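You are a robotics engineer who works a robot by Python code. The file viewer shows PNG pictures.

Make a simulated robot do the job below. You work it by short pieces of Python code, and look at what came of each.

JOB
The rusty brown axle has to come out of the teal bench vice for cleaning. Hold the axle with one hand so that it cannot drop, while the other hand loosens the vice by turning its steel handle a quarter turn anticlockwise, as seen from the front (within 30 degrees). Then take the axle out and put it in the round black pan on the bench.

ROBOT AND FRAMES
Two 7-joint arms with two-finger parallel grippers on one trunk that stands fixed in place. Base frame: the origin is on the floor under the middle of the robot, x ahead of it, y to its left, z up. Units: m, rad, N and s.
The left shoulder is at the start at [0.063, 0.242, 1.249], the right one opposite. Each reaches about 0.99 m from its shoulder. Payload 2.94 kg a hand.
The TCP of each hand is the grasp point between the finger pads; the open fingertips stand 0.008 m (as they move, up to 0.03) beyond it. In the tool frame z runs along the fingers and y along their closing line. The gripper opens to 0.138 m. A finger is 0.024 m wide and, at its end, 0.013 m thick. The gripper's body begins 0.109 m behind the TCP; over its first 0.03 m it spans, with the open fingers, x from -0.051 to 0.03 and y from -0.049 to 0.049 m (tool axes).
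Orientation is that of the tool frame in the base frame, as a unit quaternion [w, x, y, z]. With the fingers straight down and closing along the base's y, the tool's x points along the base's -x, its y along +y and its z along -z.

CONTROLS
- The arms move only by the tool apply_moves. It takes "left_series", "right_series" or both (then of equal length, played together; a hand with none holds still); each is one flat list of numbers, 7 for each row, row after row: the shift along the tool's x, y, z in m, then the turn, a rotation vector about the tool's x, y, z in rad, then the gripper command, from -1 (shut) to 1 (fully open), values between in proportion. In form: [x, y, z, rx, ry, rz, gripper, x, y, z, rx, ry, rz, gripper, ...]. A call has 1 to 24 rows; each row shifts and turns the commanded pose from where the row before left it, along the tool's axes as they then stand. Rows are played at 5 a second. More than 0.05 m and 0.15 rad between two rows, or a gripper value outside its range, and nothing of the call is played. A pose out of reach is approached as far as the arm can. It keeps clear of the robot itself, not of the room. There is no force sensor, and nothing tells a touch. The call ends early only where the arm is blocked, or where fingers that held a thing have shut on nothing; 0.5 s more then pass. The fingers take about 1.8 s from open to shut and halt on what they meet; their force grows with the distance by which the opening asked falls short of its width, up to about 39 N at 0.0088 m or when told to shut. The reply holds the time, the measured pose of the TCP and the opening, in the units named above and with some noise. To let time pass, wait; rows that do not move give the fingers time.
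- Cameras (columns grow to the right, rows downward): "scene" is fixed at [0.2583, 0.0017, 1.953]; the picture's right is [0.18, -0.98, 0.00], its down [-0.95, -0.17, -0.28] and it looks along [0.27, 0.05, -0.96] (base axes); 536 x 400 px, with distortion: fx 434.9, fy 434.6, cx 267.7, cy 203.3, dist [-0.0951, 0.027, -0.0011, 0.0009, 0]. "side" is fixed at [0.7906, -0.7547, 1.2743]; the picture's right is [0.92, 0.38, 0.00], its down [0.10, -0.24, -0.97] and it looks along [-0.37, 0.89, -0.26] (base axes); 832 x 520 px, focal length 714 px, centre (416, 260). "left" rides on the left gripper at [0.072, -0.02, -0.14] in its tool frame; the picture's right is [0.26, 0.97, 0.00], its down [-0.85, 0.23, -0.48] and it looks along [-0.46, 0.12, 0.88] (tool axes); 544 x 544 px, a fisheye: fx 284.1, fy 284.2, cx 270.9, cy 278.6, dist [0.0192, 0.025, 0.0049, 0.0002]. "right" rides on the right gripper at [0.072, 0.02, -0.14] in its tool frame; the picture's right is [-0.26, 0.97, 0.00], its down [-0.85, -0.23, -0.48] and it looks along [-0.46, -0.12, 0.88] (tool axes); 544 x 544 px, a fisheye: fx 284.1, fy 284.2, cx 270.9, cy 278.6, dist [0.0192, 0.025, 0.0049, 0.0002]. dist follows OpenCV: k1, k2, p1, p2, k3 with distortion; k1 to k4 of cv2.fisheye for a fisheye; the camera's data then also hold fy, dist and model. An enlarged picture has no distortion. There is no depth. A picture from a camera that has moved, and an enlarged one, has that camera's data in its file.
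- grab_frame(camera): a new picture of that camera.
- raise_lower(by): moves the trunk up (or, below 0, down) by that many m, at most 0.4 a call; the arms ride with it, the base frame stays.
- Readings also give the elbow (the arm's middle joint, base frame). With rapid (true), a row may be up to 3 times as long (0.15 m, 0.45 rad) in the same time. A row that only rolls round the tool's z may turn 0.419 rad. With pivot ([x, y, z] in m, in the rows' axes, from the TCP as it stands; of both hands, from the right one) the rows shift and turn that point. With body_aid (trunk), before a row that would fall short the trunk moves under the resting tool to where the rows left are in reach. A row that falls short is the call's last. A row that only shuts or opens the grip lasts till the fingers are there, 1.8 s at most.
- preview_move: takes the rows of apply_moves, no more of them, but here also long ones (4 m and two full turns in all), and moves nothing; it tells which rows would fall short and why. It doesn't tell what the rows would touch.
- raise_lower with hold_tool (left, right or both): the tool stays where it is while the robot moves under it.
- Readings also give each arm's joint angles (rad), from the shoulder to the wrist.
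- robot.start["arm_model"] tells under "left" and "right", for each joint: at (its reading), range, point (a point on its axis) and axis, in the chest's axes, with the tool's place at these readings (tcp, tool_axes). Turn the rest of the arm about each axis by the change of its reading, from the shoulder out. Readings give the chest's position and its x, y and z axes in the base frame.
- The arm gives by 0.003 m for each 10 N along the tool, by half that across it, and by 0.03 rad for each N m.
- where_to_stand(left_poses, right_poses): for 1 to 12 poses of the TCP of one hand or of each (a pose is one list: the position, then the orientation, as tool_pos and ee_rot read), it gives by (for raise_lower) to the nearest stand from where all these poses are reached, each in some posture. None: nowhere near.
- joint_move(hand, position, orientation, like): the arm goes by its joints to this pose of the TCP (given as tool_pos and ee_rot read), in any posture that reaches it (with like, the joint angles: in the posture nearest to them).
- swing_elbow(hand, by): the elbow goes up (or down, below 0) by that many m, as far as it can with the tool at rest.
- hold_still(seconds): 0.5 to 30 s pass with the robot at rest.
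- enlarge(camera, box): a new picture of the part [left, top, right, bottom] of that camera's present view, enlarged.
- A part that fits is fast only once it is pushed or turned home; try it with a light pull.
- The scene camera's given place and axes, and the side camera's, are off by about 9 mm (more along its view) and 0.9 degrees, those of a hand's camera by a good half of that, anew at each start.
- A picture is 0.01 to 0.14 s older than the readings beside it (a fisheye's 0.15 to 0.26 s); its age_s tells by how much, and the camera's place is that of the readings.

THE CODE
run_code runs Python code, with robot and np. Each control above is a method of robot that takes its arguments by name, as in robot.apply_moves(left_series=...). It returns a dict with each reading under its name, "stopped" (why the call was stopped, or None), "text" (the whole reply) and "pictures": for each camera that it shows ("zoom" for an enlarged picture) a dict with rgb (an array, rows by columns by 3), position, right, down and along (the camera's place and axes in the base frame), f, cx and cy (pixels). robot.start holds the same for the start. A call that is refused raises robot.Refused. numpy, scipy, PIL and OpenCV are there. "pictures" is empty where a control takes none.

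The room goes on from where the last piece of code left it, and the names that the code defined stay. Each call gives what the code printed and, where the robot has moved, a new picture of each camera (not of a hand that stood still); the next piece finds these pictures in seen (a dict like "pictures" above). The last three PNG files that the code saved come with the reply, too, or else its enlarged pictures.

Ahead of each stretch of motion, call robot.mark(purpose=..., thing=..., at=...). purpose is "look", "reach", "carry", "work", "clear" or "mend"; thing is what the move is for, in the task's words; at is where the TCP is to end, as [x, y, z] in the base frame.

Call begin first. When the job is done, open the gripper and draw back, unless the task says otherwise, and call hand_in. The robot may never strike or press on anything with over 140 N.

Request:
begin()

```text
The code runs in /workdir/runs/start0.
time: 0.0
left_tool_pos: [0.6644, 0.269, 1.2436]
left_ee_rot: [0.0, -0.002, 1.0, -0.001]
left_gripper_width: 0.1379
left_joint angles: [1.705, 0.958, -0.976, 1.316, 1.721, -2.011, 0.794]
left_elbow: [0.3779, 0.422, 1.3522]
right_tool_pos: [0.657, -0.2611, 1.2355]
right_ee_rot: [0.0, 0.0, 1.0, 0.0]
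right_gripper_width: 0.1383
right_joint angles: [1.676, 0.965, -0.948, 1.375, 1.723, -2.011, 0.838]
right_elbow: [0.3765, -0.4287, 1.3441]
trunk travel left (down, up): [-0.399, 0.335]
chest position: [0.0208, 0.0005, 1.228]
chest axes: [[0.9984, 0.0, -0.0574], [0.0, 1.0, 0.0], [0.0574, 0.0, 0.9984]]
at 0 s; pictures: scene, right, left, side
```

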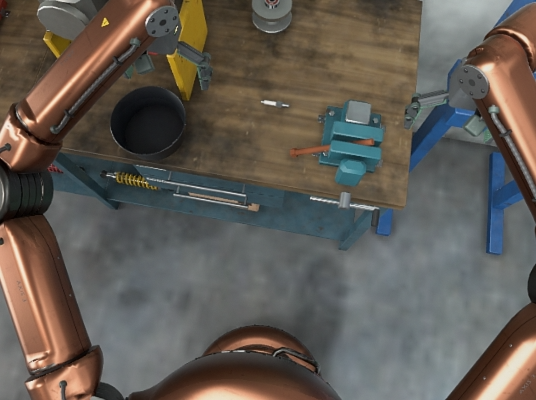

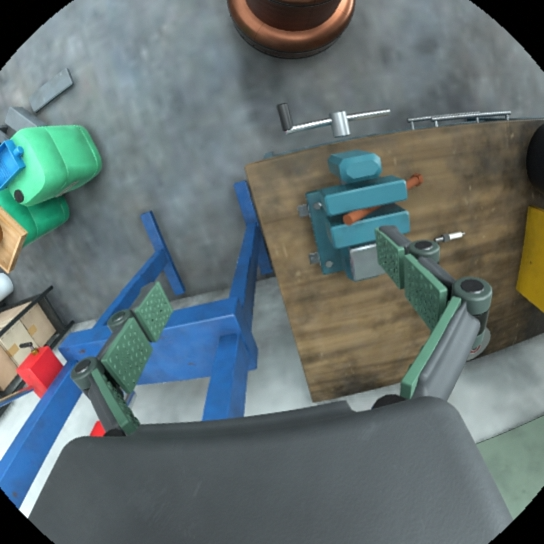

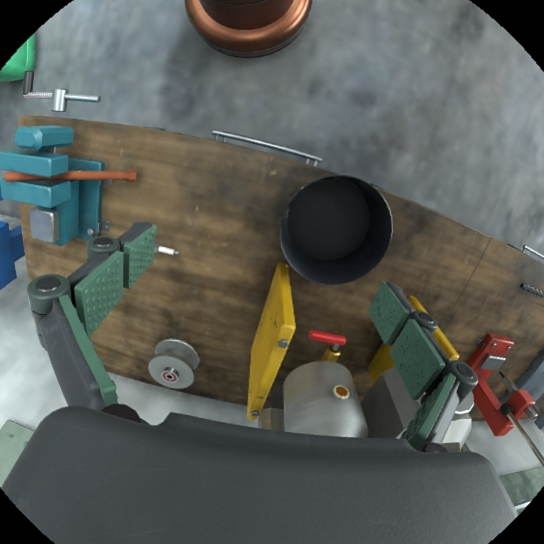

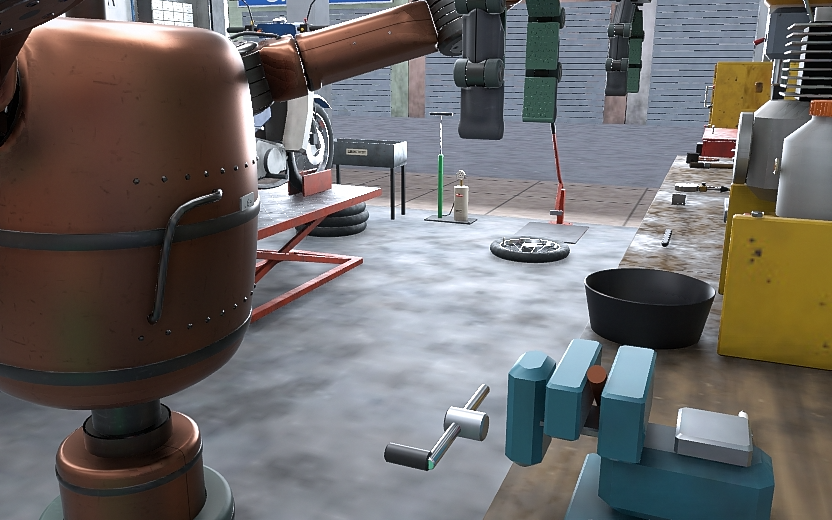

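```python
from PIL import Image
import json
S=robot.start
print(S.keys())
print(json.dumps(S['arm_model'],default=lambda a:np.array(a).tolist()))
for k,p in S['pictures'].items():
    print(k,{a:(b if a!='rgb' else b.shape) for a,b in p.items()})
Z={}
def zoom(name,cam,box):
    r=robot.enlarge(camera=cam,box=box)
    p=r['pictures']['zoom']; Z[name]=p
    Image.fromarray(p['rgb']).save(name+'.png')
    print(name,{a:(b if a!='rgb' else b.shape) for a,b in p.items()})
    return p
zoom('sc1','scene',[275,90,405,230]);
zoom('si1','side',[370,310,690,510]);
zoom('r1','right',[260,90,440,270]);
```

```text
dict_keys(['stopped', 'text', 'time', 'left_tool_pos', 'left_ee_rot', 'left_gripper_width', 'left_joint angles', 'left_elbow', 'right_tool_pos', 'right_ee_rot', 'right_gripper_width', 'right_joint angles', 'right_elbow', 'trunk travel left (down, up)', 'chest position', 'chest axes', 'pictures', 'arm_model'])
{"left": {"at": [1.70536, 0.95801, -0.97494, 1.3165, 1.7202, -2.0101, 0.7943], "range": [[-1.15192, 2.96706], [-0.40143, 2.56563], [-2.56563, 2.56563], [0.03491, 2.51327], [-2.86234, 2.86234], [-2.00713, 2.00713], [-3.00197, 3.00197]], "point": [[0.0195, 0.1749, 0.0001], [0.0411, 0.2416, 0.0238], [0.1292, 0.3036, 0.0555], [0.3482, 0.4229, 0.1423], [0.4362, 0.3749, 0.1988], [0.6261, 0.2693, 0.3098], [0.6292, 0.2693, 0.2548]], "axis": [[0.0001, -0.9553, -0.2955], [-0.1346, -0.2929, 0.9466], [-0.784, -0.5528, -0.2825], [0.4515, -0.1955, -0.8706], [-0.6096, 0.6449, -0.461], [-0.7115, -0.7015, -0.0405], [-0.0571, 0.0003, 0.9984]], "slides": [false, false, false, false, false, false, false], "tcp": [0.6408, 0.2693, 0.0532], "tool_axes": [[-0.9984, -0.001, -0.0571], [-0.001, 1.0, -0.0003], [0.0571, -0.0003, -0.9984]]}, "right": {"at": [1.67639, 0.96447, -0.94719, 1.37532,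 1.72194, -2.00992, 0.83811], "range": [[-1.15192, 2.96706], [-0.40143, 2.56563], [-2.56563, 2.56563], [0.03491, 2.51327], [-2.86234, 2.86234], [-2.00713, 2.00713], [-3.00197, 3.00197]], "point": [[0.0195, -0.1749, 0.0001], [0.0412, -0.2417, 0.0232], [0.1291, -0.3052, 0.0526], [0.3481, -0.4278, 0.1344], [0.4339, -0.3759, 0.1908], [0.6188, -0.2616, 0.3015], [0.6219, -0.2616, 0.2466]], "axis": [[-0.0001, -0.9553, 0.2955], [0.1057, -0.2939, -0.95], [0.7828, -0.5646, 0.2617], [-0.4439, -0.2118, 0.8707], [0.5799, 0.6729, 0.4593], [0.7422, -0.6688, 0.0427], [0.0575, 0.0, -0.9984]], "slides": [false, false, false, false, false, false, false], "tcp": [0.6336, -0.2616, 0.0449], "tool_axes": [[-0.9984, -0.0001, -0.0575], [-0.0001, 1.0, 0.0], [0.0575, 0.0, -0.9984]]}}
scene {'position': array([2.583e-01, 1.700e-03, 1.953e+00]), 'right': array([ 0.1808, -0.9835,  0.    ]), 'down': array([-0.9456, -0.1739, -0.275 ]), 'along': array([ 0.2705,  0.0497, -0.9614]), 'f': 434.9, 'cx': 267.7, 'cy': 203.3, 'fy': 434.6, 'dist': array([-0.0951,  0.027 , -0.0011,  0.0009,  0.    ]), 'model': 'radial', 'age_s': 0.049, 'rgb': (400, 536, 3)}
right {'position': array([ 0.5832, -0.2423,  1.3761]), 'right': array([2.627e-01, 9.649e-01, 5.000e-04]), 'down': array([ 0.848 , -0.2311,  0.4771]), 'along': array([ 0.4605, -0.1248, -0.8789]), 'f': 284.1, 'cx': 270.9, 'cy': 278.6, 'fy': 284.2, 'dist': array([0.0192, 0.025 , 0.0049, 0.0002]), 'model': 'fisheye', 'age_s': 0.188, 'rgb': (544, 544, 3)}
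left {'position': array([0.5911, 0.2493, 1.3839]), 'right': array([-2.625e-01,  9.649e-01,  5.000e-04]), 'down': array([0.849 , 0.2306, 0.4754]), 'along': array([ 0.4586,  0.1252, -0.8798]), 'f': 284.1, 'cx': 270.9, 'cy': 278.6, 'fy': 284.2, 'dist': array([0.0192, 0.025 , 0.0049, 0.0002]), 'model': 'fisheye', 'age_s': 0.215, 'rgb': (544, 544, 3)}
side {'position': array([ 0.7906, -0.7547,  1.2743]), 'right': array([0.9241, 0.3822, 0.    ]), 'down': array([ 0.0989, -0.239 , -0.966 ]), 'along': array([-0.3692,  0.8926, -0.2587]), 'f': 714.3, 'cx': 416.0, 'cy': 260.0, 'age_s': 0.067, 'rgb': (520, 832, 3)}
sc1 {'position': array([2.583e-01, 1.700e-03, 1.953e+00]), 'right': array([ 0.1808, -0.9835,  0.    ]), 'down': array([-0.9456, -0.1739, -0.275 ]), 'along': array([ 0.2705,  0.0497, -0.9614]), 'f': 1212.1, 'cx': 63.7, 'cy': 320.3, 'age_s': 0.049, 'rgb': (396, 536, 3)}
si1 {'position': array([ 0.7906, -0.7547,  1.2743]), 'right': array([0.9241, 0.3822, 0.    ]), 'down': array([ 0.0989, -0.239 , -0.966 ]), 'along': array([-0.3692,  0.8926, -0.2587]), 'f': 1857.3, 'cx': 119.6, 'cy': -130.0, 'age_s': 0.067, 'rgb': (520, 832, 3)}
r1 {'position': array([ 0.5832, -0.2423,  1.3761]), 'right': array([2.627e-01, 9.649e-01, 5.000e-04]), 'down': array([ 0.848 , -0.2311,  0.4771]), 'along': array([ 0.4605, -0.1248, -0.8789]), 'f': 645.3, 'cx': 33.2, 'cy': 563.4, 'age_s': 0.188, 'rgb': (544, 544, 3)}
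at 0 s; pictures: sc1.png, si1.png, r1.png
```

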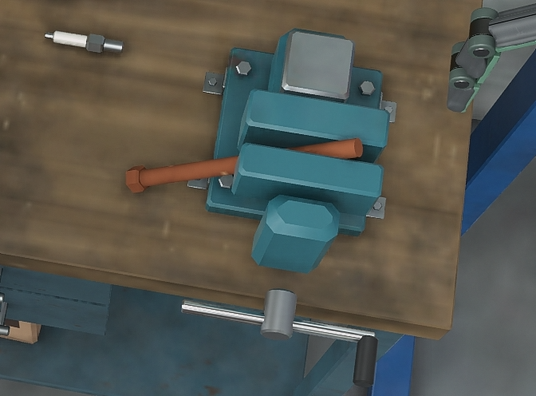

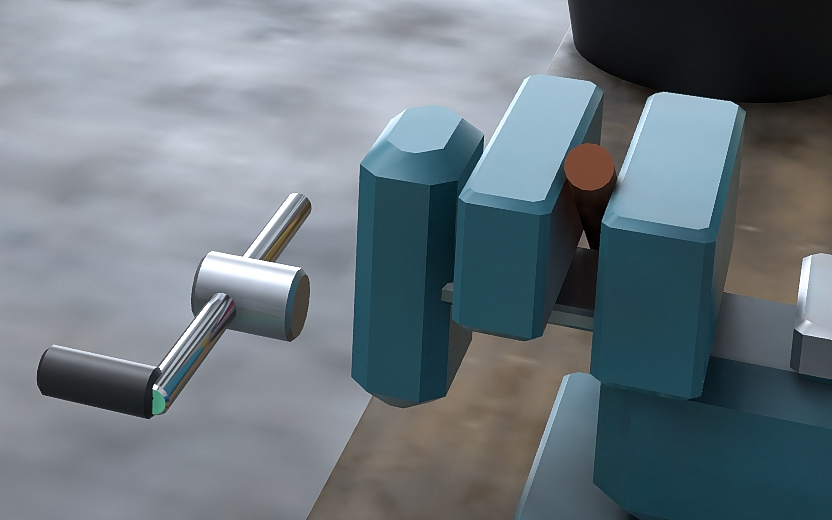

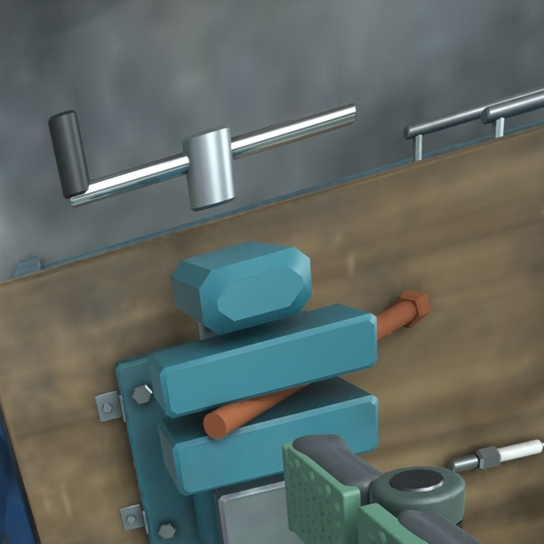

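```python
zoom('l1','left',[0,60,170,230]);
zoom('l2','left',[255,150,415,310]);
zoom('sc2','scene',[90,55,220,175]);
```

```text
l1 {'position': array([0.5911, 0.2493, 1.3839]), 'right': array([-2.625e-01,  9.649e-01,  5.000e-04]), 'down': array([0.849 , 0.2306, 0.4754]), 'along': array([ 0.4586,  0.1252, -0.8798]), 'f': 276.9, 'cx': 593.5, 'cy': 593.5, 'age_s': 0.215, 'rgb': (544, 544, 3)}
l2 {'position': array([0.5911, 0.2493, 1.3839]), 'right': array([-2.625e-01,  9.649e-01,  5.000e-04]), 'down': array([0.849 , 0.2306, 0.4754]), 'along': array([ 0.4586,  0.1252, -0.8798]), 'f': 835.2, 'cx': 49.8, 'cy': 441.7, 'age_s': 0.215, 'rgb': (544, 544, 3)}
sc2 {'position': array([2.583e-01, 1.700e-03, 1.953e+00]), 'right': array([ 0.1808, -0.9835,  0.    ]), 'down': array([-0.9456, -0.1739, -0.275 ]), 'along': array([ 0.2705,  0.0497, -0.9614]), 'f': 1389.1, 'cx': 635.8, 'cy': 486.1, 'age_s': 0.049, 'rgb': (396, 536, 3)}
at 0 s; pictures: l1.png, l2.png, sc2.png
```

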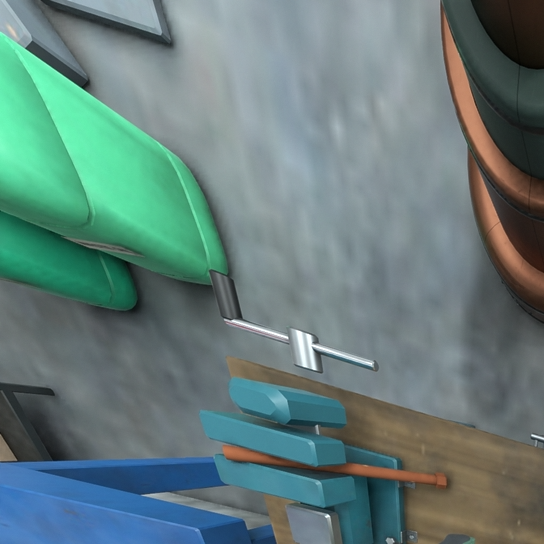

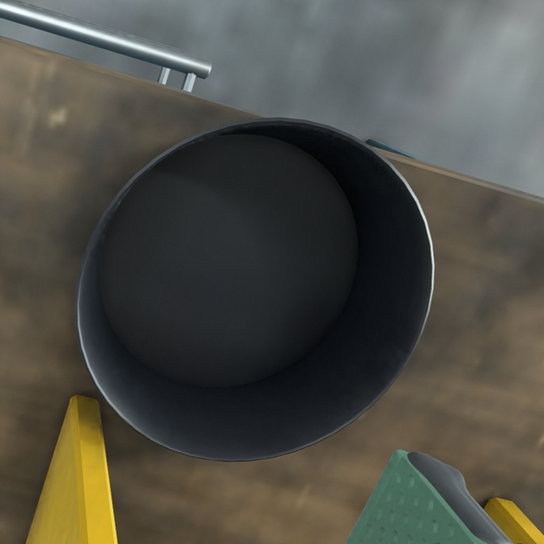

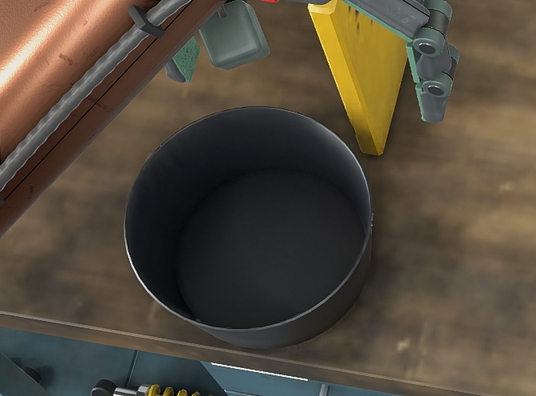

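```python
zoom('l3','left',[0,135,145,215]);
zoom('l4','left',[15,62,110,120]);
zoom('si2','side',[560,230,800,380]);
```

```text
l3 {'position': array([0.5911, 0.2493, 1.3839]), 'right': array([-2.625e-01,  9.649e-01,  5.000e-04]), 'down': array([0.849 , 0.2306, 0.4754]), 'along': array([ 0.4586,  0.1252, -0.8798]), 'f': 559.3, 'cx': 812.2, 'cy': 554.8, 'age_s': 0.215, 'rgb': (544, 544, 3)}
l4 {'position': array([0.5911, 0.2493, 1.3839]), 'right': array([-2.625e-01,  9.649e-01,  5.000e-04]), 'down': array([0.849 , 0.2306, 0.4754]), 'along': array([ 0.4586,  0.1252, -0.8798]), 'f': 672.0, 'cx': 1015.4, 'cy': 933.8, 'age_s': 0.215, 'rgb': (544, 544, 3)}
si2 {'position': array([ 0.7906, -0.7547,  1.2743]), 'right': array([0.9241, 0.3822, 0.    ]), 'down': array([ 0.0989, -0.239 , -0.966 ]), 'along': array([-0.3692,  0.8926, -0.2587]), 'f': 2476.4, 'cx': -499.2, 'cy': 104.0, 'age_s': 0.067, 'rgb': (520, 832, 3)}
at 0 s; pictures: l3.png, l4.png, si2.png
```

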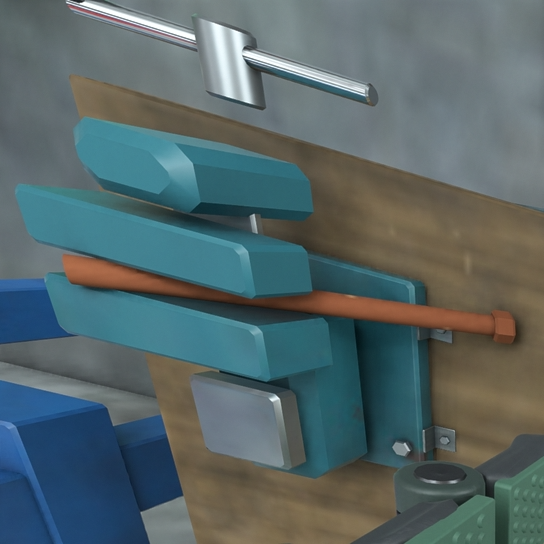

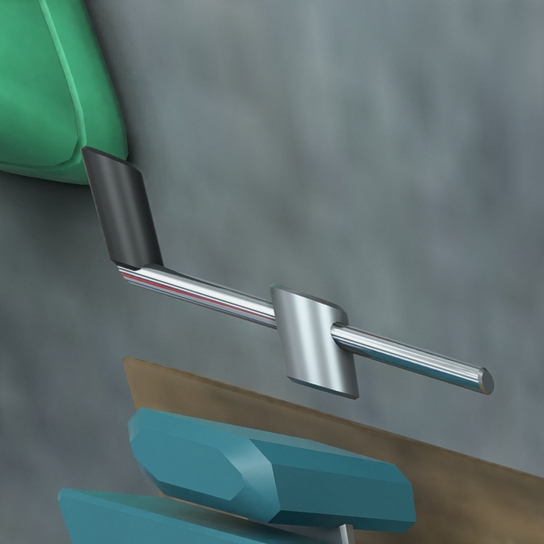

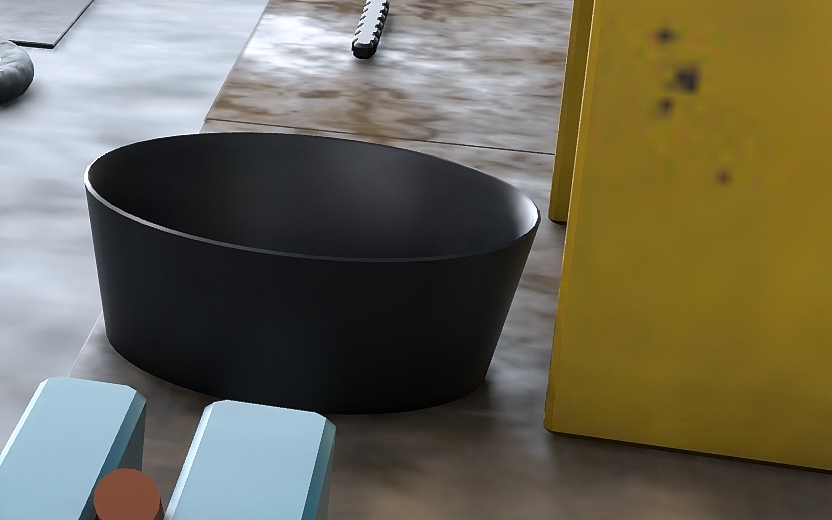

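```python
from scipy.spatial.transform import Rotation as Rot
from scipy.optimize import least_squares
import cv2
np.set_printoptions(precision=4,suppress=True,linewidth=150)
def camR(p):
    R=np.stack([p['right'],p['down'],p['along']],1); u,s,vt=np.linalg.svd(R); return u@vt
def camof(n): return {'sc':'scene','si':'side'}.get(n[:2], 'left' if n[0]=='l' else 'right')
CAL={c:np.zeros(6) for c in ['scene','side','left','right']}
def pose(n,cal=None):
    cal=cal or CAL; p=Z[n]; c=cal[camof(n)]; R=camR(p)
    return np.array(p['position'])+R@c[:3], R@Rot.from_rotvec(c[3:]).as_matrix()
def proj(n,X,cal=None):
    p=Z[n]; o,R=pose(n,cal); q=(np.atleast_2d(X)-o)@R
    m=p.get('model')
    if m=='fisheye':
        r=np.hypot(q[:,0],q[:,1]); th=np.arctan2(r,q[:,2]); k=p['dist']
        td=th*(1+k[0]*th**2+k[1]*th**4+k[2]*th**6+k[3]*th**8)
        x=q[:,0]/r*td;y=q[:,1]/r*td
    else:
        x=q[:,0]/q[:,2];y=q[:,1]/q[:,2]
        if m=='radial':
            k1,k2,p1,p2,k3=p['dist'];r2=x*x+y*y;g=1+k1*r2+k2*r2**2+k3*r2**3
            x,y=x*g+2*p1*x*y+p2*(r2+2*x*x), y*g+p1*(r2+2*y*y)+2*p2*x*y
    return np.squeeze(np.stack([p['f']*x+p['cx'],p.get('fy',p['f'])*y+p['cy']],1))
def ray(n,uv,cal=None):
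    p=Z[n]; o,R=pose(n,cal); K=np.array([[p['f'],0,p['cx']],[0,p.get('fy',p['f']),p['cy']],[0,0,1.]])
    m=p.get('model'); a=np.array(uv,float).reshape(1,1,2)
    if m=='fisheye': x=cv2.fisheye.undistortPoints(a,K,np.array(p['dist'])).ravel()
    elif m=='radial': x=cv2.undistortPoints(a,K,np.array(p['dist'])).ravel()
    else: x=np.array([(uv[0]-p['cx'])/p['f'],(uv[1]-p['cy'])/p['f']])
    d=R@np.r_[x,1]; return o,d/np.linalg.norm(d)
def tri(obs,cal=None):
    A=np.zeros((3,3));b=np.zeros(3)
    for n,uv in obs.items():
        o,d=ray(n,uv,cal);M=np.eye(3)-np.outer(d,d);A+=M;b+=M@o
    return np.linalg.solve(A,b)
def onz(n,uv,z):
    o,d=ray(n,uv); return o+d*(z-o[2])/d[2]
OBS={
'tip':{'sc1':(358,148),'si1':(589,167),'r1':(215,427),'l3':(66,268)},
'head':{'sc1':(135,179),'r1':(414,307),'l3':(503,327)},
'barL':{'sc1':(183,305),'si1':(300,203),'r1':(354,112),'l4':(486,381)},
'barR':{'sc1':(375,339),'si1':(156,400),'r1':(71,198),'l4':(121,270)},
'knobtip':{'sc1':(363,383),'si1':(47,369),'r1':(62,116),'l4':(109,158)},
'hubback':{'sc1':(282,294),'si1':(298,305),'r1':(214,203),'l4':(324,386)},
'hubfront':{'sc1':(276,333),'si1':(204,286),'r1':(207,134),'l4':(308,298)},
'benchc':{'sc1':(450,330),'l4':(122,357)},
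'boltRL':{'sc1':(243,68),'l3':(401,449)},
'boltRR':{'sc1':(367,88),'r1':(166,531)},
'tabRL':{'sc1':(212,82),'l3':(444,440)},
'tabFR':{'sc1':(376,207),'r1':(107,407)},
'tabRR':{'sc1':(388,112),'r1':(131,519)},
}
def bundle(OBS,verbose=True):
    names=list(OBS); cams=list(CAL)
    X0=np.concatenate([tri(OBS[k]) for k in names])
    sig={'scene':np.r_[.005,.005,.008,[.009]*3],'side':np.r_[.005,.005,.008,[.009]*3],'left':np.r_[.003,.003,.004,[.005]*3],'right':np.r_[.003,.003,.004,[.005]*3]}
    def f(x):
        cal={c:x[6*i:6*i+6] for i,c in enumerate(cams)}; r=[cal[c]/sig[c] for c in cams]
        for j,k in enumerate(names):
            X=x[24+3*j:27+3*j]
            for n,uv in OBS[k].items(): r.append((proj(n,X,cal)-uv)/2.0)
        return np.concatenate(r)
    s=least_squares(f,np.r_[np.zeros(24),X0],x_scale=0.01)
    for i,c in enumerate(cams): CAL[c]=s.x[6*i:6*i+6]; 
    P={k:s.x[24+3*j:27+3*j] for j,k in enumerate(names)}
    if verbose:
        for c in cams: print(c,CAL[c])
        for k in names: print(k,P[k],{n:np.round(proj(n,P[k])-uv,1).tolist() for n,uv in OBS[k].items()})
    return P
for k in OBS: print(k,tri(OBS[k]))
P=bundle(OBS)
print(P['head']-P['tip'],np.linalg.norm(P['head']-P['tip']))
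```

```text
tip [ 0.7142 -0.1676  1.0175]
head [0.7139 0.0124 0.8727]
barL [ 0.5808 -0.0476  0.9274]
barR [ 0.5808 -0.2173  0.9287]
knobtip [ 0.5384 -0.2118  0.9276]
hubback [ 0.606  -0.1321  0.9269]
hubfront [ 0.569  -0.1318  0.9276]
benchc [ 0.6221 -0.2988  0.8623]
boltRL [ 0.8387 -0.0683  0.8927]
boltRR [ 0.8524 -0.1937  0.8639]
tabRL [ 0.8291 -0.0418  0.8727]
tabFR [ 0.735  -0.2197  0.8503]
tabRR [ 0.8406 -0.2205  0.8463]
scene [-0.0003  0.0011 -0.0006  0.0009  0.0018  0.0034]
side [-0.0009  0.0028  0.0065 -0.0068  0.     -0.001 ]
left [-0.0002  0.0008  0.0024  0.0012  0.0018  0.0007]
right [-0.0007  0.0008 -0.0034 -0.0005  0.0013 -0.0026]
tip [ 0.7149 -0.169   1.0133] {'sc1': [0.9, 0.4], 'si1': [-0.3, -0.0], 'r1': [0.4, -0.1], 'l3': [0.1, 0.5]}
head [0.7141 0.0126 0.872 ] {'sc1': [1.0, -0.2], 'r1': [0.3, 0.1], 'l3': [0.6, -0.4]}
barL [ 0.5808 -0.0481  0.9223] {'sc1': [-0.5, 0.4], 'si1': [-0.4, 0.1], 'r1': [0.1, -0.4], 'l4': [-0.5, 1.0]}
barR [ 0.5814 -0.219   0.924 ] {'sc1': [-0.2, -1.8], 'si1': [-1.3, -0.8], 'r1': [-1.1, 1.9], 'l4': [1.2, -0.7]}
knobtip [ 0.5383 -0.2132  0.9225] {'sc1': [-0.5, 0.4], 'si1': [1.2, 0.7], 'r1': [0.2, -0.6], 'l4': [-0.5, -0.5]}
hubback [ 0.6062 -0.1329  0.9219] {'sc1': [-1.0, 0.8], 'si1': [-0.5, 0.2], 'r1': [0.3, -0.1], 'l4': [-0.8, 1.2]}
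hubfront [ 0.5688 -0.1328  0.9223] {'sc1': [-0.5, 1.5], 'si1': [1.4, 0.0], 'r1': [-0.7, -1.0], 'l4': [-0.5, 0.2]}
benchc [ 0.6239 -0.3032  0.8547] {'sc1': [0.6, -1.1], 'l4': [0.4, -0.7]}
boltRL [ 0.8436 -0.0717  0.8832] {'sc1': [0.1, -0.6], 'l3': [0.2, -0.5]}
boltRR [ 0.8458 -0.1945  0.8766] {'sc1': [-0.1, 0.8], 'r1': [0.2, 0.7]}
tabRL [ 0.834  -0.045   0.8628] {'sc1': [0.1, -0.5], 'l3': [0.2, -0.5]}
tabFR [ 0.7321 -0.2205  0.8575] {'sc1': [0.1, 0.4], 'r1': [0.2, 0.2]}
tabRR [ 0.8343 -0.2209  0.8591] {'sc1': [0.0, -0.3], 'r1': [-0.1, -0.3]}
[-0.0008  0.1815 -0.1412] 0.23001293971084372
at 0 s; pictures: none, as the robot has not moved
```

```python
rim={'l2':[(276,118),(330,127),(388,160),(420,208),(434,268),(422,332),(380,398),(310,445),(232,461),(160,444),(100,392),(78,315),(96,226),(150,163),(215,129)],
'sc2':[(256,106),(310,117),(355,155),(372,210),(358,265),(310,312),(245,330),(185,317),(140,281),(124,225),(140,168),(190,124)],
'si2':[(84,180),(540,217),(240,132),(400,146),(500,178),(365,261),(200,240),(480,251),(130,145)]}
def fitcircle(rim,x0):
    def f(x):
        return [np.linalg.norm(onz(n,uv,x[2])[:2]-x[:2])-x[3] for n in rim for uv in rim[n]]
    s=least_squares(f,x0); print(s.x,np.round(s.fun*1000,1)); return s.x
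RIM=fitcircle(rim,[.72,.35,.93,.09])
bot={'l2':[(245,134),(310,156),(350,205),(357,255),(335,320),(285,368),(215,388),(150,370),(108,325),(98,270)],
'sc2':[(272,170),(215,190),(180,238),(178,280),(330,185),(362,222)]}
BOT=fitcircle(bot,[.72,.35,.86,.08])
J={
'FJ_top_R_rear':{'si1':(541,201),'r1':(170,410),'sc1':(381,167)},
'FJ_top_R_front':{'si1':(469,192),'r1':(161,373),'sc1':(378,185)},
'FJ_top_L_rear':{'si1':(594,82),'r1':(374,358),'sc1':(242,146),'l3':(246,288)},
'FJ_top_L_front':{'si1':(532,75),'r1':(372,318),'sc1':(240,163),'l3':(238,247)},
'RJ_top_R_front':{'si1':(614,218),'r1':(176,451),'sc1':(387,112)},
'RJ_top_L_front':{'si1':(656,93),'r1':(375,399),'sc1':(248,112),'l3':(252,328)},
'RJ_top_L_rear':{'si1':(735,100),'sc1':(252,92),'l3':(261,372)},
'yellowfoot':{'sc2':(380,154),'si2':(548,431),'l2':(73,396)},
}
for k,o in J.items():
    X=tri(o); print(k,X,{n:np.round(proj(n,X)-uv,1).tolist() for n,uv in o.items()})
Z['scene0']=S['pictures']['scene'];Z['side0']=S['pictures']['side'];Z['left0']=S['pictures']['left'];Z['right0']=S['pictures']['right']
print('yellow top',tri({'side0':(733,216),'left0':(289,326),'sc2':(322,5)}))
print('bench edge', onz('sc2',(0,315),.853),onz('sc2',(536,375),.853),onz('l2',(0,38),.853),onz('l2',(540,200),.853))
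zoom('l5','left',[90,150,145,205]);zoom('r2','right',[390,160,440,210]);zoom('sc3','scene',[280,115,370,185]);
```

```text
[0.715  0.4036 0.9279 0.1004] [ 1.   0.8  1.2  0.2  0.6  0.4  0.5 -0.2  0.1 -0.3 -0.  -1.   1.2  0.8  0.4  1.6  1.5  0.6  0.2  0.7 -0.1 -1.5 -2.5 -0.5  0.   2.   0.8  1.2 -1.2
 -1.7  0.1 -1.7 -0.6 -0.3 -2.5 -1.4]
[0.7149 0.402  0.8565 0.0828] [ 0.2 -0.2  0.6  0.2 -0.   0.2  0.6  0.4  1.  -0.1 -0.4  0.2 -0.3 -0.7 -1.1 -0.5]
FJ_top_R_rear [ 0.7024 -0.1908  1.0079] {'si1': [-3.4, 1.2], 'r1': [2.8, 3.5], 'sc1': [0.6, 1.7]}
FJ_top_R_front [ 0.6815 -0.1914  1.0084] {'si1': [3.7, -1.2], 'r1': [5.0, 5.7], 'sc1': [1.9, 6.4]}
FJ_top_L_rear [ 0.7019 -0.0746  1.0061] {'si1': [-2.4, 0.2], 'r1': [3.4, 0.4], 'sc1': [2.4, 1.6], 'l3': [2.6, 2.8]}
FJ_top_L_front [ 0.6807 -0.0752  1.0068] {'si1': [3.0, -1.9], 'r1': [4.3, 2.4], 'sc1': [1.8, 7.2], 'l3': [1.2, 5.2]}
RJ_top_R_front [ 0.7338 -0.1914  1.0122] {'si1': [24.1, -10.7], 'r1': [5.7, 14.7], 'sc1': [0.5, 21.0]}
RJ_top_L_front [ 0.7269 -0.0752  1.0073] {'si1': [3.9, -3.4], 'r1': [2.8, 3.3], 'sc1': [1.3, 8.4], 'l3': [1.7, 5.3]}
RJ_top_L_rear [ 0.7528 -0.0746  1.0074] {'si1': [-2.4, -1.0], 'sc1': [0.7, 1.1], 'l3': [1.5, 2.8]}
yellowfoot [0.8268 0.3321 0.855 ] {'sc2': [0.8, 1.1], 'si2': [3.3, -1.4], 'l2': [1.0, -0.7]}
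yellow top [0.8263 0.3397 1.0638]
bench edge [0.6214 0.6181 0.853 ] [0.6491 0.1569 0.853 ] [0.6225 0.2295 0.853 ] [0.6226 0.5758 0.853 ]
l5 {'position': array([0.5911, 0.2493, 1.3839]), 'right': array([-0.2625,  0.9649,  0.0005]), 'down': array([0.849 , 0.2306, 0.4754]), 'along': array([ 0.4586,  0.1252, -0.8798]), 'f': 1811.9, 'cx': 1418.1, 'cy': 1031.1, 'age_s': 0.215, 'rgb': (544, 544, 3)}
r2 {'position': array([ 0.5832, -0.2423,  1.3761]), 'right': array([0.2627, 0.9649, 0.0005]), 'down': array([ 0.848 , -0.2311,  0.4771]), 'along': array([ 0.4605, -0.1248, -0.8789]), 'f': 2029.3, 'cx': -907.8, 'cy': 1041.5, 'age_s': 0.188, 'rgb': (544, 544, 3)}
sc3 {'position': array([0.2583, 0.0017, 1.953 ]), 'right': array([ 0.1808, -0.9835,  0.    ]), 'down': array([-0.9456, -0.1739, -0.275 ]), 'along': array([ 0.2705,  0.0497, -0.9614]), 'f': 2434.7, 'cx': -55.1, 'cy': 498.2, 'age_s': 0.049, 'rgb': (396, 536, 3)}
at 0 s; pictures: l5.png, r2.png, sc3.png
```

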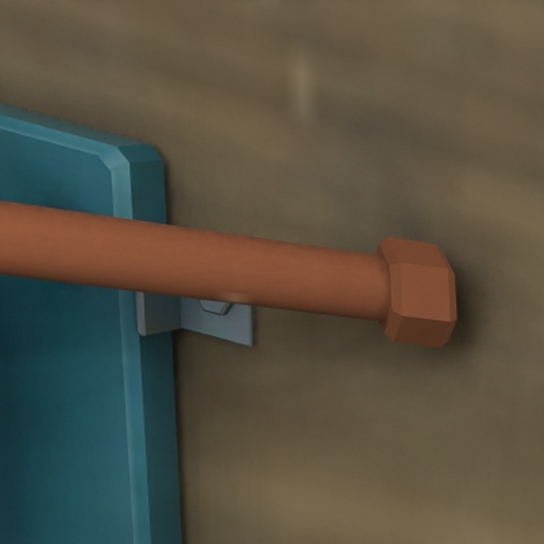

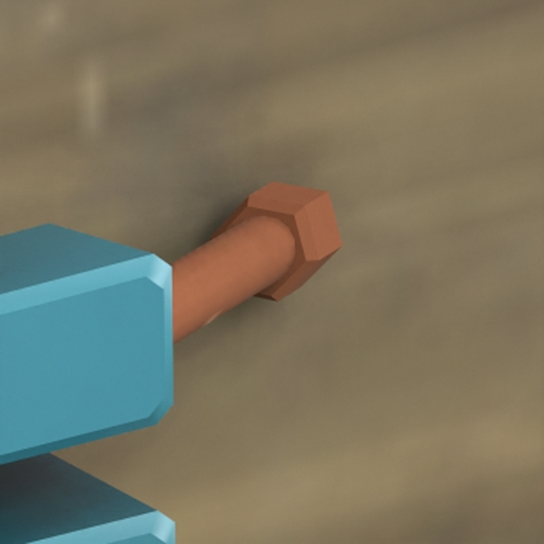

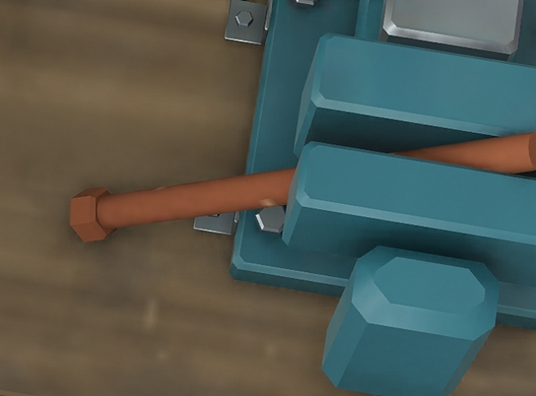

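```python
AM=S['arm_model']
def q2R(q): return Rot.from_quat([q[1],q[2],q[3],q[0]]).as_matrix()
def R2q(R): q=Rot.from_matrix(R).as_quat(); return [q[3],q[0],q[1],q[2]]
def rv(v): return Rot.from_rotvec(v).as_matrix()
def fk(h,q,st):
    m=AM[h]; R=np.eye(3); t=np.zeros(3); pts=[]
    for i in range(7):
        p=np.array(m['point'][i]); a=np.array(m['axis'][i]); a=a/np.linalg.norm(a)
        pts.append(R@p+t)
        Ri=rv(a*(q[i]-m['at'][i])); t=t+R@(p-Ri@p); R=R@Ri
    C=np.array(st['chest axes']).T; c=np.array(st['chest position'])
    return c+C@(R@np.array(m['tcp'])+t), C@R@np.array(m['tool_axes']).T, [c+C@p for p in pts]
for h in ['left','right']:
    p,R,pts=fk(h,S[h+'_joint angles'],S); print(p,R2q(R),pts[3],pts[5])
def ik(h,p,R,q0,st):
    lo,hi=np.array(AM[h]['range']).T
    def f(q):
        a,b,_=fk(h,q,st); return np.r_[(a-p)*10,Rot.from_matrix(R.T@b).as_rotvec()*2,(q-q0)*0.02]
    s=least_squares(f,np.clip(q0,lo+1e-3,hi-1e-3),bounds=(lo,hi)); return s.x,np.linalg.norm(s.fun[:6])
def frame(x,z):
    z=np.array(z,float);z/=np.linalg.norm(z);x=np.array(x,float);x=x-z*(x@z);x/=np.linalg.norm(x);return np.stack([x,np.cross(z,x),z],1)
def lin(p0,R0,p1,R1,n):
    w=Rot.from_matrix(R0.T@R1).as_rotvec()
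    return [(np.array(p0)+(np.array(p1)-p0)*s,R0@rv(w*s)) for s in np.linspace(0,1,n+1)[1:]]
def follow(h,path,q,st,show=4):
    q=np.array(q)
    for i,(p,R) in enumerate(path):
        q,e=ik(h,p,R,q,st)
        if i%show==show-1 or i==len(path)-1 or e>.01:
            pts=fk(h,q,st)[2]; print('  ',i,np.round(q,2),round(e,3),'elb',np.round(pts[3],2),'wr',np.round(pts[5],2))
    return q
def cur(h,st): return np.array(st[h+'_tool_pos']),q2R(st[h+'_ee_rot'])
HUB=np.array([0.548,-0.133,0.922]); KN=np.array([0.548,-0.213,0.9225])
def arc(p,R,ang,n): 
    return [(HUB+rv([-a,0,0])@(p-HUB),rv([-a,0,0])@R) for a in np.linspace(0,ang,n+1)[1:]]
p0,R0=cur('right',S)
for name,Rg in {'camR':frame([0,-1,0],[1,0,0]),'camL':frame([0,1,0],[1,0,0]),'camD':frame([0,0,-1],[1,0,0]),'camR tilt':frame([0,-1,0],[1,.45,0]),'camL tilt':frame([0,1,0],[1,.45,0])}.items():
    print(name,np.linalg.norm(Rot.from_matrix(R0.T@Rg).as_rotvec()))
    q=follow('right',lin(p0,R0,KN-0.07*Rg[:,2],Rg,12)+[(KN,Rg)]*4+arc(KN,Rg,np.pi/2,8),S['right_joint angles'],S)
a=(P['head']-P['tip']);a/=np.linalg.norm(a); AX=a
G=P['tip']+a*0.157; print('G',G)
p0,R0=cur('left',S)
for name,Rg in {'cam+y':frame([0,1,0],[0,-.614,-.789]),'cam-y':frame([0,-1,0],[0,-.614,-.789])}.items():
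    print(name)
    q=follow('left',lin(p0,R0,G,Rg,12),S['left_joint angles'],S)
    follow('left',lin(G,Rg,[.715,.40,.91],rv([.3,0,0])@Rg,8),q,S)
```

```text
[0.6634 0.2701 1.2437] [np.float64(-0.0012384073577729948), np.float64(-0.0005815330863617332), np.float64(0.9999990308057144), np.float64(0.0002579808469509835)] [0.3766 0.4234 1.3499] [0.664  0.2699 1.5008]
[ 0.6556 -0.2617  1.236 ] [np.float64(-0.0010389010420102569), np.float64(0.00021078733534116885), np.float64(0.9999993842673783), np.float64(-0.0003282044919011574)] [ 0.376  -0.4275  1.3421] [ 0.6561 -0.2615  1.493 ]
camR 2.0943951023931953
   3 [ 1.46  1.13 -1.09  2.21  1.22 -1.83  0.9 ] 0.0 elb [ 0.34 -0.49  1.29] wr [ 0.48 -0.17  1.35]
   7 [ 1.01  1.03 -1.43  2.51  0.01 -1.95  0.66] 0.0 elb [ 0.31 -0.51  1.14] wr [ 0.32 -0.15  1.14]
   11 [ 0.88  0.99 -2.01  2.15 -0.97 -1.78  0.62] 0.0 elb [ 0.28 -0.51  1.09] wr [ 0.22 -0.21  0.92]
   15 [ 0.96  1.   -1.95  2.04 -0.86 -1.65  0.68] 0.0 elb [ 0.3  -0.51  1.11] wr [ 0.29 -0.21  0.92]
   19 [ 1.18  0.97 -2.09  2.19 -0.72 -1.78 -0.11] 0.0 elb [ 0.34 -0.48  1.16] wr [ 0.29 -0.19  0.98]
   23 [ 1.39  0.77 -2.22  2.23 -0.5  -1.96 -0.82] 0.0 elb [ 0.4  -0.41  1.19] wr [ 0.29 -0.13  1.  ]
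camL 2.0943951023931953
   3 [ 1.13  1.41 -0.75  2.21  1.49 -1.24  1.52] 0.0 elb [ 0.24 -0.57  1.27] wr [ 0.48 -0.32  1.35]
   7 [ 0.39  1.4  -0.83  2.51 -0.03 -0.86  2.62] 0.0 elb [ 0.14 -0.61  1.16] wr [ 0.32 -0.3   1.14]
   11 [-0.46  0.03 -0.26  2.08 -1.49 -0.11  3.  ] 0.009 elb [-0.12 -0.24  0.89] wr [ 0.22 -0.21  0.92]
   15 [-0.24  0.14 -0.32  1.97 -1.24 -0.29  2.85] 0.0 elb [-0.04 -0.29  0.86] wr [ 0.29 -0.21  0.92]
   19 [-0.06  0.42 -0.59  2.12 -1.06 -0.72  2.05] 0.0 elb [ 0.02 -0.38  0.88] wr [ 0.29 -0.19  0.98]
   23 [ 0.14  0.48 -0.83  2.14 -1.04 -1.03  1.29] 0.0 elb [ 0.1  -0.4   0.89] wr [ 0.29 -0.13  1.  ]
camD 1.5707963267948963
   3 [ 1.28  1.29 -0.89  2.27  1.27 -1.54  1.25] 0.0 elb [ 0.29 -0.54  1.27] wr [ 0.47 -0.25  1.35]
   7 [ 0.22  0.27 -0.37  2.51 -0.18 -1.62  0.47] 0.002 elb [ 0.13 -0.33  0.87] wr [ 0.32 -0.23  1.16]
   11 [-0.39  0.27 -0.39  2.08 -1.48 -0.36  1.57] 0.002 elb [-0.1  -0.33  0.89] wr [ 0.22 -0.21  0.92]
   15 [-0.2   0.28 -0.4   1.97 -1.28 -0.42  1.43] 0.0 elb [-0.03 -0.34  0.87] wr [ 0.29 -0.21  0.92]
   19 [-0.02  0.5  -0.64  2.12 -1.06 -0.79  0.55] 0.0 elb [ 0.04 -0.41  0.89] wr [ 0.29 -0.19  0.98]
   23 [ 0.19  0.53 -0.88  2.14 -1.02 -1.08 -0.23] 0.0 elb [ 0.11 -0.41  0.9 ] wr [ 0.29 -0.13  1.  ]
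camR tilt 2.3534766075720968
   3 [ 1.37  1.24 -1.02  2.29  1.15 -1.68  0.79] 0.0 elb [ 0.31 -0.53  1.28] wr [ 0.46 -0.21  1.34]
   7 [ 0.17  0.59 -0.48  2.51 -0.18 -1.42 -0.36] 0.002 elb [ 0.11 -0.44  0.91] wr [ 0.31 -0.25  1.13]
   11 [-0.38  0.51 -0.27  2.09 -0.57  0.09 -0.65] 0.0 elb [-0.09 -0.42  0.92] wr [ 0.25 -0.35  0.92]
   15 [-0.18  0.5  -0.35  2.   -0.56 -0.01 -0.64] 0.0 elb [-0.02 -0.42  0.9 ] wr [ 0.31 -0.32  0.92]
   19 [ 0.2   1.   -0.79  2.34 -0.4  -0.84 -1.04] 0.0 elb [ 0.11 -0.55  1.01] wr [ 0.31 -0.26  1.05]
   23 [ 0.69  0.8  -1.19  2.4  -0.28 -1.65 -1.7 ] 0.0 elb [ 0.27 -0.47  1.02] wr [ 0.31 -0.13  1.11]
camL tilt 1.8700610199091392
   3 [ 1.13  1.42 -0.72  2.09  1.7  -1.23  1.27] 0.0 elb [ 0.24 -0.57  1.27] wr [ 0.51 -0.35  1.35]
   7 [ 0.1   1.39 -0.35  2.42  0.72 -0.5   1.9 ] 0.0 elb [ 0.09 -0.61  1.15] wr [ 0.36 -0.39  1.15]
   11 [-0.39  0.53 -0.3   2.25  0.22 -0.06  1.69] 0.0 elb [-0.1  -0.42  0.92] wr [ 0.25 -0.35  0.92]
   15 [-0.21  0.44 -0.32  2.14  0.21 -0.16  1.69] 0.0 elb [-0.03 -0.4   0.89] wr [ 0.31 -0.32  0.92]
   19 [-0.    0.59 -0.48  2.39 -0.13 -0.85  1.47] 0.0 elb [ 0.05 -0.45  0.91] wr [ 0.31 -0.26  1.05]
   23 [ 0.41  0.54 -0.89  2.37 -0.4  -1.57  1.05] 0.0 elb [ 0.2  -0.41  0.92] wr [ 0.31 -0.13  1.11]
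G [ 0.7144 -0.0451  0.9169]
cam+y
   3 [ 1.48  0.92 -0.92  1.57  1.64 -1.65  0.48] 0.0 elb [0.39 0.43 1.27] wr [0.65 0.22 1.38]
   7 [ 1.3   0.76 -0.92  1.55  1.55 -1.35 -0.03] 0.0 elb [0.4  0.4  1.19] wr [0.67 0.17 1.26]
   11 [ 1.22  0.46 -0.92  1.16  1.62 -1.2  -0.81] 0.0 elb [0.41 0.31 1.13] wr [0.71 0.11 1.12]
   3 [ 1.14  0.78 -0.88  1.24  1.68 -1.37 -1.  ] 0.0 elb [0.38 0.43 1.15] wr [0.71 0.3  1.14]
   7 [ 1.16  0.92 -0.88  0.94  1.68 -1.52 -1.38] 0.0 elb [0.36 0.47 1.17] wr [0.71 0.49 1.15]
cam-y
   3 [ 1.58  0.8  -0.99  1.24  1.81 -1.81  1.36] 0.0 elb [0.41 0.38 1.29] wr [0.71 0.22 1.38]
   7 [ 1.43  0.65 -1.    1.2   1.82 -1.51  1.85] 0.0 elb [0.42 0.35 1.22] wr [0.73 0.17 1.26]
   11 [ 1.28  0.49 -1.03  1.16  1.73 -1.12  2.32] 0.0 elb [0.42 0.31 1.15] wr [0.71 0.11 1.12]
   3 [ 1.21  0.82 -1.01  1.24  1.78 -1.29  2.13] 0.0 elb [0.38 0.43 1.17] wr [0.71 0.3  1.14]
   7 [ 1.2   0.95 -1.01  0.94  1.78 -1.47  1.75] 0.0 elb [0.36 0.47 1.19] wr [0.72 0.49 1.15]
at 0 s; pictures: none, as the robot has not moved
```

```python
def rows(p,R,path,grip):
    out=[]; g=np.broadcast_to(grip,(len(path),))
    for (p1,R1),gi in zip(path,g):
        out+=list(R.T@(np.array(p1)-p))+list(Rot.from_matrix(R.T@R1).as_rotvec())+[float(gi)]
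        p,R=np.array(p1),R1
    return [float(x) for x in out]
p0,R0=cur('right',S)
for t in [35,45,55,65]:
    tt=np.radians(t); Rg=frame([0,1,0],[np.cos(tt),np.sin(tt),0])
    print(t,np.linalg.norm(Rot.from_matrix(R0.T@Rg).as_rotvec()))
    path=lin(p0,R0,KN-0.07*Rg[:,2],Rg,14)+lin(KN-0.07*Rg[:,2],Rg,KN,Rg,2)+arc(KN,Rg,np.pi/2,8)
    q=follow('right',path,S['right_joint angles'],S)
    print(robot.preview_move(right_series=rows(p0,R0,path,0))['text'])
zoom('r3','right',[0,120,300,440]);zoom('sc4','scene',[360,20,536,270]);zoom('si3','side',[430,0,670,150]);
```

```text
35 1.7856574857530725
   3 [ 1.22  1.34 -0.74  1.94  1.79 -1.4   1.13] 0.0 elb [ 0.27 -0.56  1.27] wr [ 0.55 -0.35  1.38]
   7 [ 0.65  1.65 -0.69  2.32  1.54 -0.48  1.36] 0.0 elb [ 0.14 -0.61  1.27] wr [ 0.43 -0.41  1.21]
   11 [-0.19  1.11 -0.29  2.32  0.77 -0.16  1.58] 0.0 elb [ 0.01 -0.58  1.05] wr [ 0.32 -0.42  1.02]
   15 [-0.13  0.73 -0.39  2.14  0.69 -0.04  1.45] 0.0 elb [ 0.01 -0.49  0.94] wr [ 0.34 -0.36  0.92]
   19 [ 0.08  0.76 -0.43  2.43  0.22 -0.91  1.42] 0.0 elb [ 0.08 -0.5   0.95] wr [ 0.34 -0.29  1.08]
   23 [ 0.61  0.65 -0.92  2.42 -0.06 -1.77  1.19] 0.0 elb [ 0.26 -0.43  0.98] wr [ 0.34 -0.13  1.15]
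every row is in reach
45 1.7177715174584016
   3 [ 1.23  1.32 -0.73  1.89  1.84 -1.43  1.06] 0.0 elb [ 0.27 -0.55  1.27] wr [ 0.56 -0.36  1.38]
   7 [ 0.68  1.61 -0.64  2.2   1.89 -0.6   1.01] 0.0 elb [ 0.15 -0.61  1.26] wr [ 0.45 -0.43  1.21]
   11 [-0.07  1.29 -0.19  2.22  2.14 -0.25  0.48] 0.0 elb [ 0.05 -0.61  1.12] wr [ 0.36 -0.45  1.02]
   15 [-0.04  0.89 -0.23  2.08  2.15 -0.27  0.25] 0.0 elb [ 0.04 -0.54  0.98] wr [ 0.37 -0.39  0.92]
   19 [ 1.96  1.3  -2.33  2.39  2.86  0.62 -0.05] 0.001 elb [ 0.28 -0.51  1.39] wr [ 0.37 -0.32  1.11]
   20 [ 2.19  1.04 -2.57  2.42  2.86  0.77  0.08] 0.136 elb [ 0.32 -0.42  1.45] wr [ 0.37 -0.29  1.13]
   21 [ 2.2   0.99 -2.57  2.42  2.86  0.79 -0.02] 0.436 elb [ 0.33 -0.41  1.46] wr [ 0.37 -0.28  1.13]
   22 [ 2.2   0.94 -2.57  2.41  2.86  0.83 -0.13] 0.731 elb [ 0.34 -0.39  1.46] wr [ 0.37 -0.28  1.13]
   23 [ 2.19  0.89 -2.57  2.42  2.86  0.9  -0.24] 1.019 elb [ 0.35 -0.37  1.46] wr [ 0.37 -0.27  1.12]
right hand would fall short: row 21, 22, 23, 24 (row 21: joint 3, 5 at its end (1 is at the shoulder); short by 0.008 m and 0.087 rad; another posture of the arm reaches the last pose; with body_aid the robot looks for a place from which the rows are in reach)
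55 1.661343985479207
   3 [ 1.24  1.3  -0.73  1.83  1.87 -1.47  0.99] 0.0 elb [ 0.28 -0.55  1.27] wr [ 0.57 -0.37  1.38]
   7 [ 0.69  1.54 -0.57  2.08  2.07 -0.77  0.81] 0.0 elb [ 0.16 -0.61  1.24] wr [ 0.48 -0.45  1.22]
   11 [ 0.04  1.27 -0.18  2.04  2.42 -0.54  0.23] 0.0 elb [ 0.07 -0.6   1.11] wr [ 0.4  -0.48  1.02]
   15 [ 0.05  0.93 -0.23  1.93  2.42 -0.53  0.05] 0.0 elb [ 0.07 -0.54  1.  ] wr [ 0.4  -0.42  0.92]
   19 [ 0.27  1.08 -0.4   2.38  0.91 -0.86  1.3 ] 0.0 elb [ 0.14 -0.57  1.05] wr [ 0.4  -0.34  1.13]
   23 [ 0.93  0.83 -0.93  2.41  0.65 -1.82  1.45] 0.0 elb [ 0.33 -0.46  1.09] wr [ 0.4  -0.13  1.21]
right hand would fall short: row 21, 22, 23, 24 (row 21: joint 3, 5 at its end (1 is at the shoulder); short by 0.007 m and 0.087 rad; another posture of the arm reaches the last pose; with body_aid the robot looks for a place from which the rows are in reach)
65 1.617659584633706
   3 [ 1.26  1.27 -0.73  1.76  1.91 -1.52  0.93] 0.0 elb [ 0.29 -0.54  1.27] wr [ 0.59 -0.37  1.38]
   7 [ 0.72  1.46 -0.55  1.95  2.16 -0.94  0.68] 0.0 elb [ 0.18 -0.6   1.22] wr [ 0.51 -0.46  1.22]
   11 [ 0.18  1.24 -0.24  1.87  2.5  -0.79  0.15] 0.0 elb [ 0.11 -0.6   1.1 ] wr [ 0.44 -0.51  1.02]
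   15 [ 0.16  0.96 -0.27  1.78  2.52 -0.76 -0.01] 0.0 elb [ 0.11 -0.55  1.01] wr [ 0.44 -0.45  0.92]
   19 [ 0.57  1.37 -0.71  2.31  1.28 -0.63  1.22] 0.0 elb [ 0.18 -0.6   1.17] wr [ 0.44 -0.35  1.14]
   23 [ 1.18  0.97 -1.08  2.34  1.01 -1.65  1.54] 0.0 elb [ 0.35 -0.48  1.18] wr [ 0.44 -0.13  1.23]
every row is in reach
r3 {'position': array([ 0.5832, -0.2423,  1.3761]), 'right': array([0.2627, 0.9649, 0.0005]), 'down': array([ 0.848 , -0.2311,  0.4771]), 'along': array([ 0.4605, -0.1248, -0.8789]), 'f': 309.2, 'cx': 485.0, 'cy': 268.7, 'age_s': 0.188, 'rgb': (544, 544, 3)}
sc4 {'position': array([0.2583, 0.0017, 1.953 ]), 'right': array([ 0.1808, -0.9835,  0.    ]), 'down': array([-0.9456, -0.1739, -0.275 ]), 'along': array([ 0.2705,  0.0497, -0.9614]), 'f': 658.4, 'cx': 95.9, 'cy': 290.5, 'age_s': 0.049, 'rgb': (396, 536, 3)}
si3 {'position': array([ 0.7906, -0.7547,  1.2743]), 'right': array([0.9241, 0.3822, 0.    ]), 'down': array([ 0.0989, -0.239 , -0.966 ]), 'along': array([-0.3692,  0.8926, -0.2587]), 'f': 2476.4, 'cx': -48.5, 'cy': 901.3, 'age_s': 0.067, 'rgb': (520, 832, 3)}
at 0 s; pictures: scene, side, r3.png, sc4.png, si3.png
```

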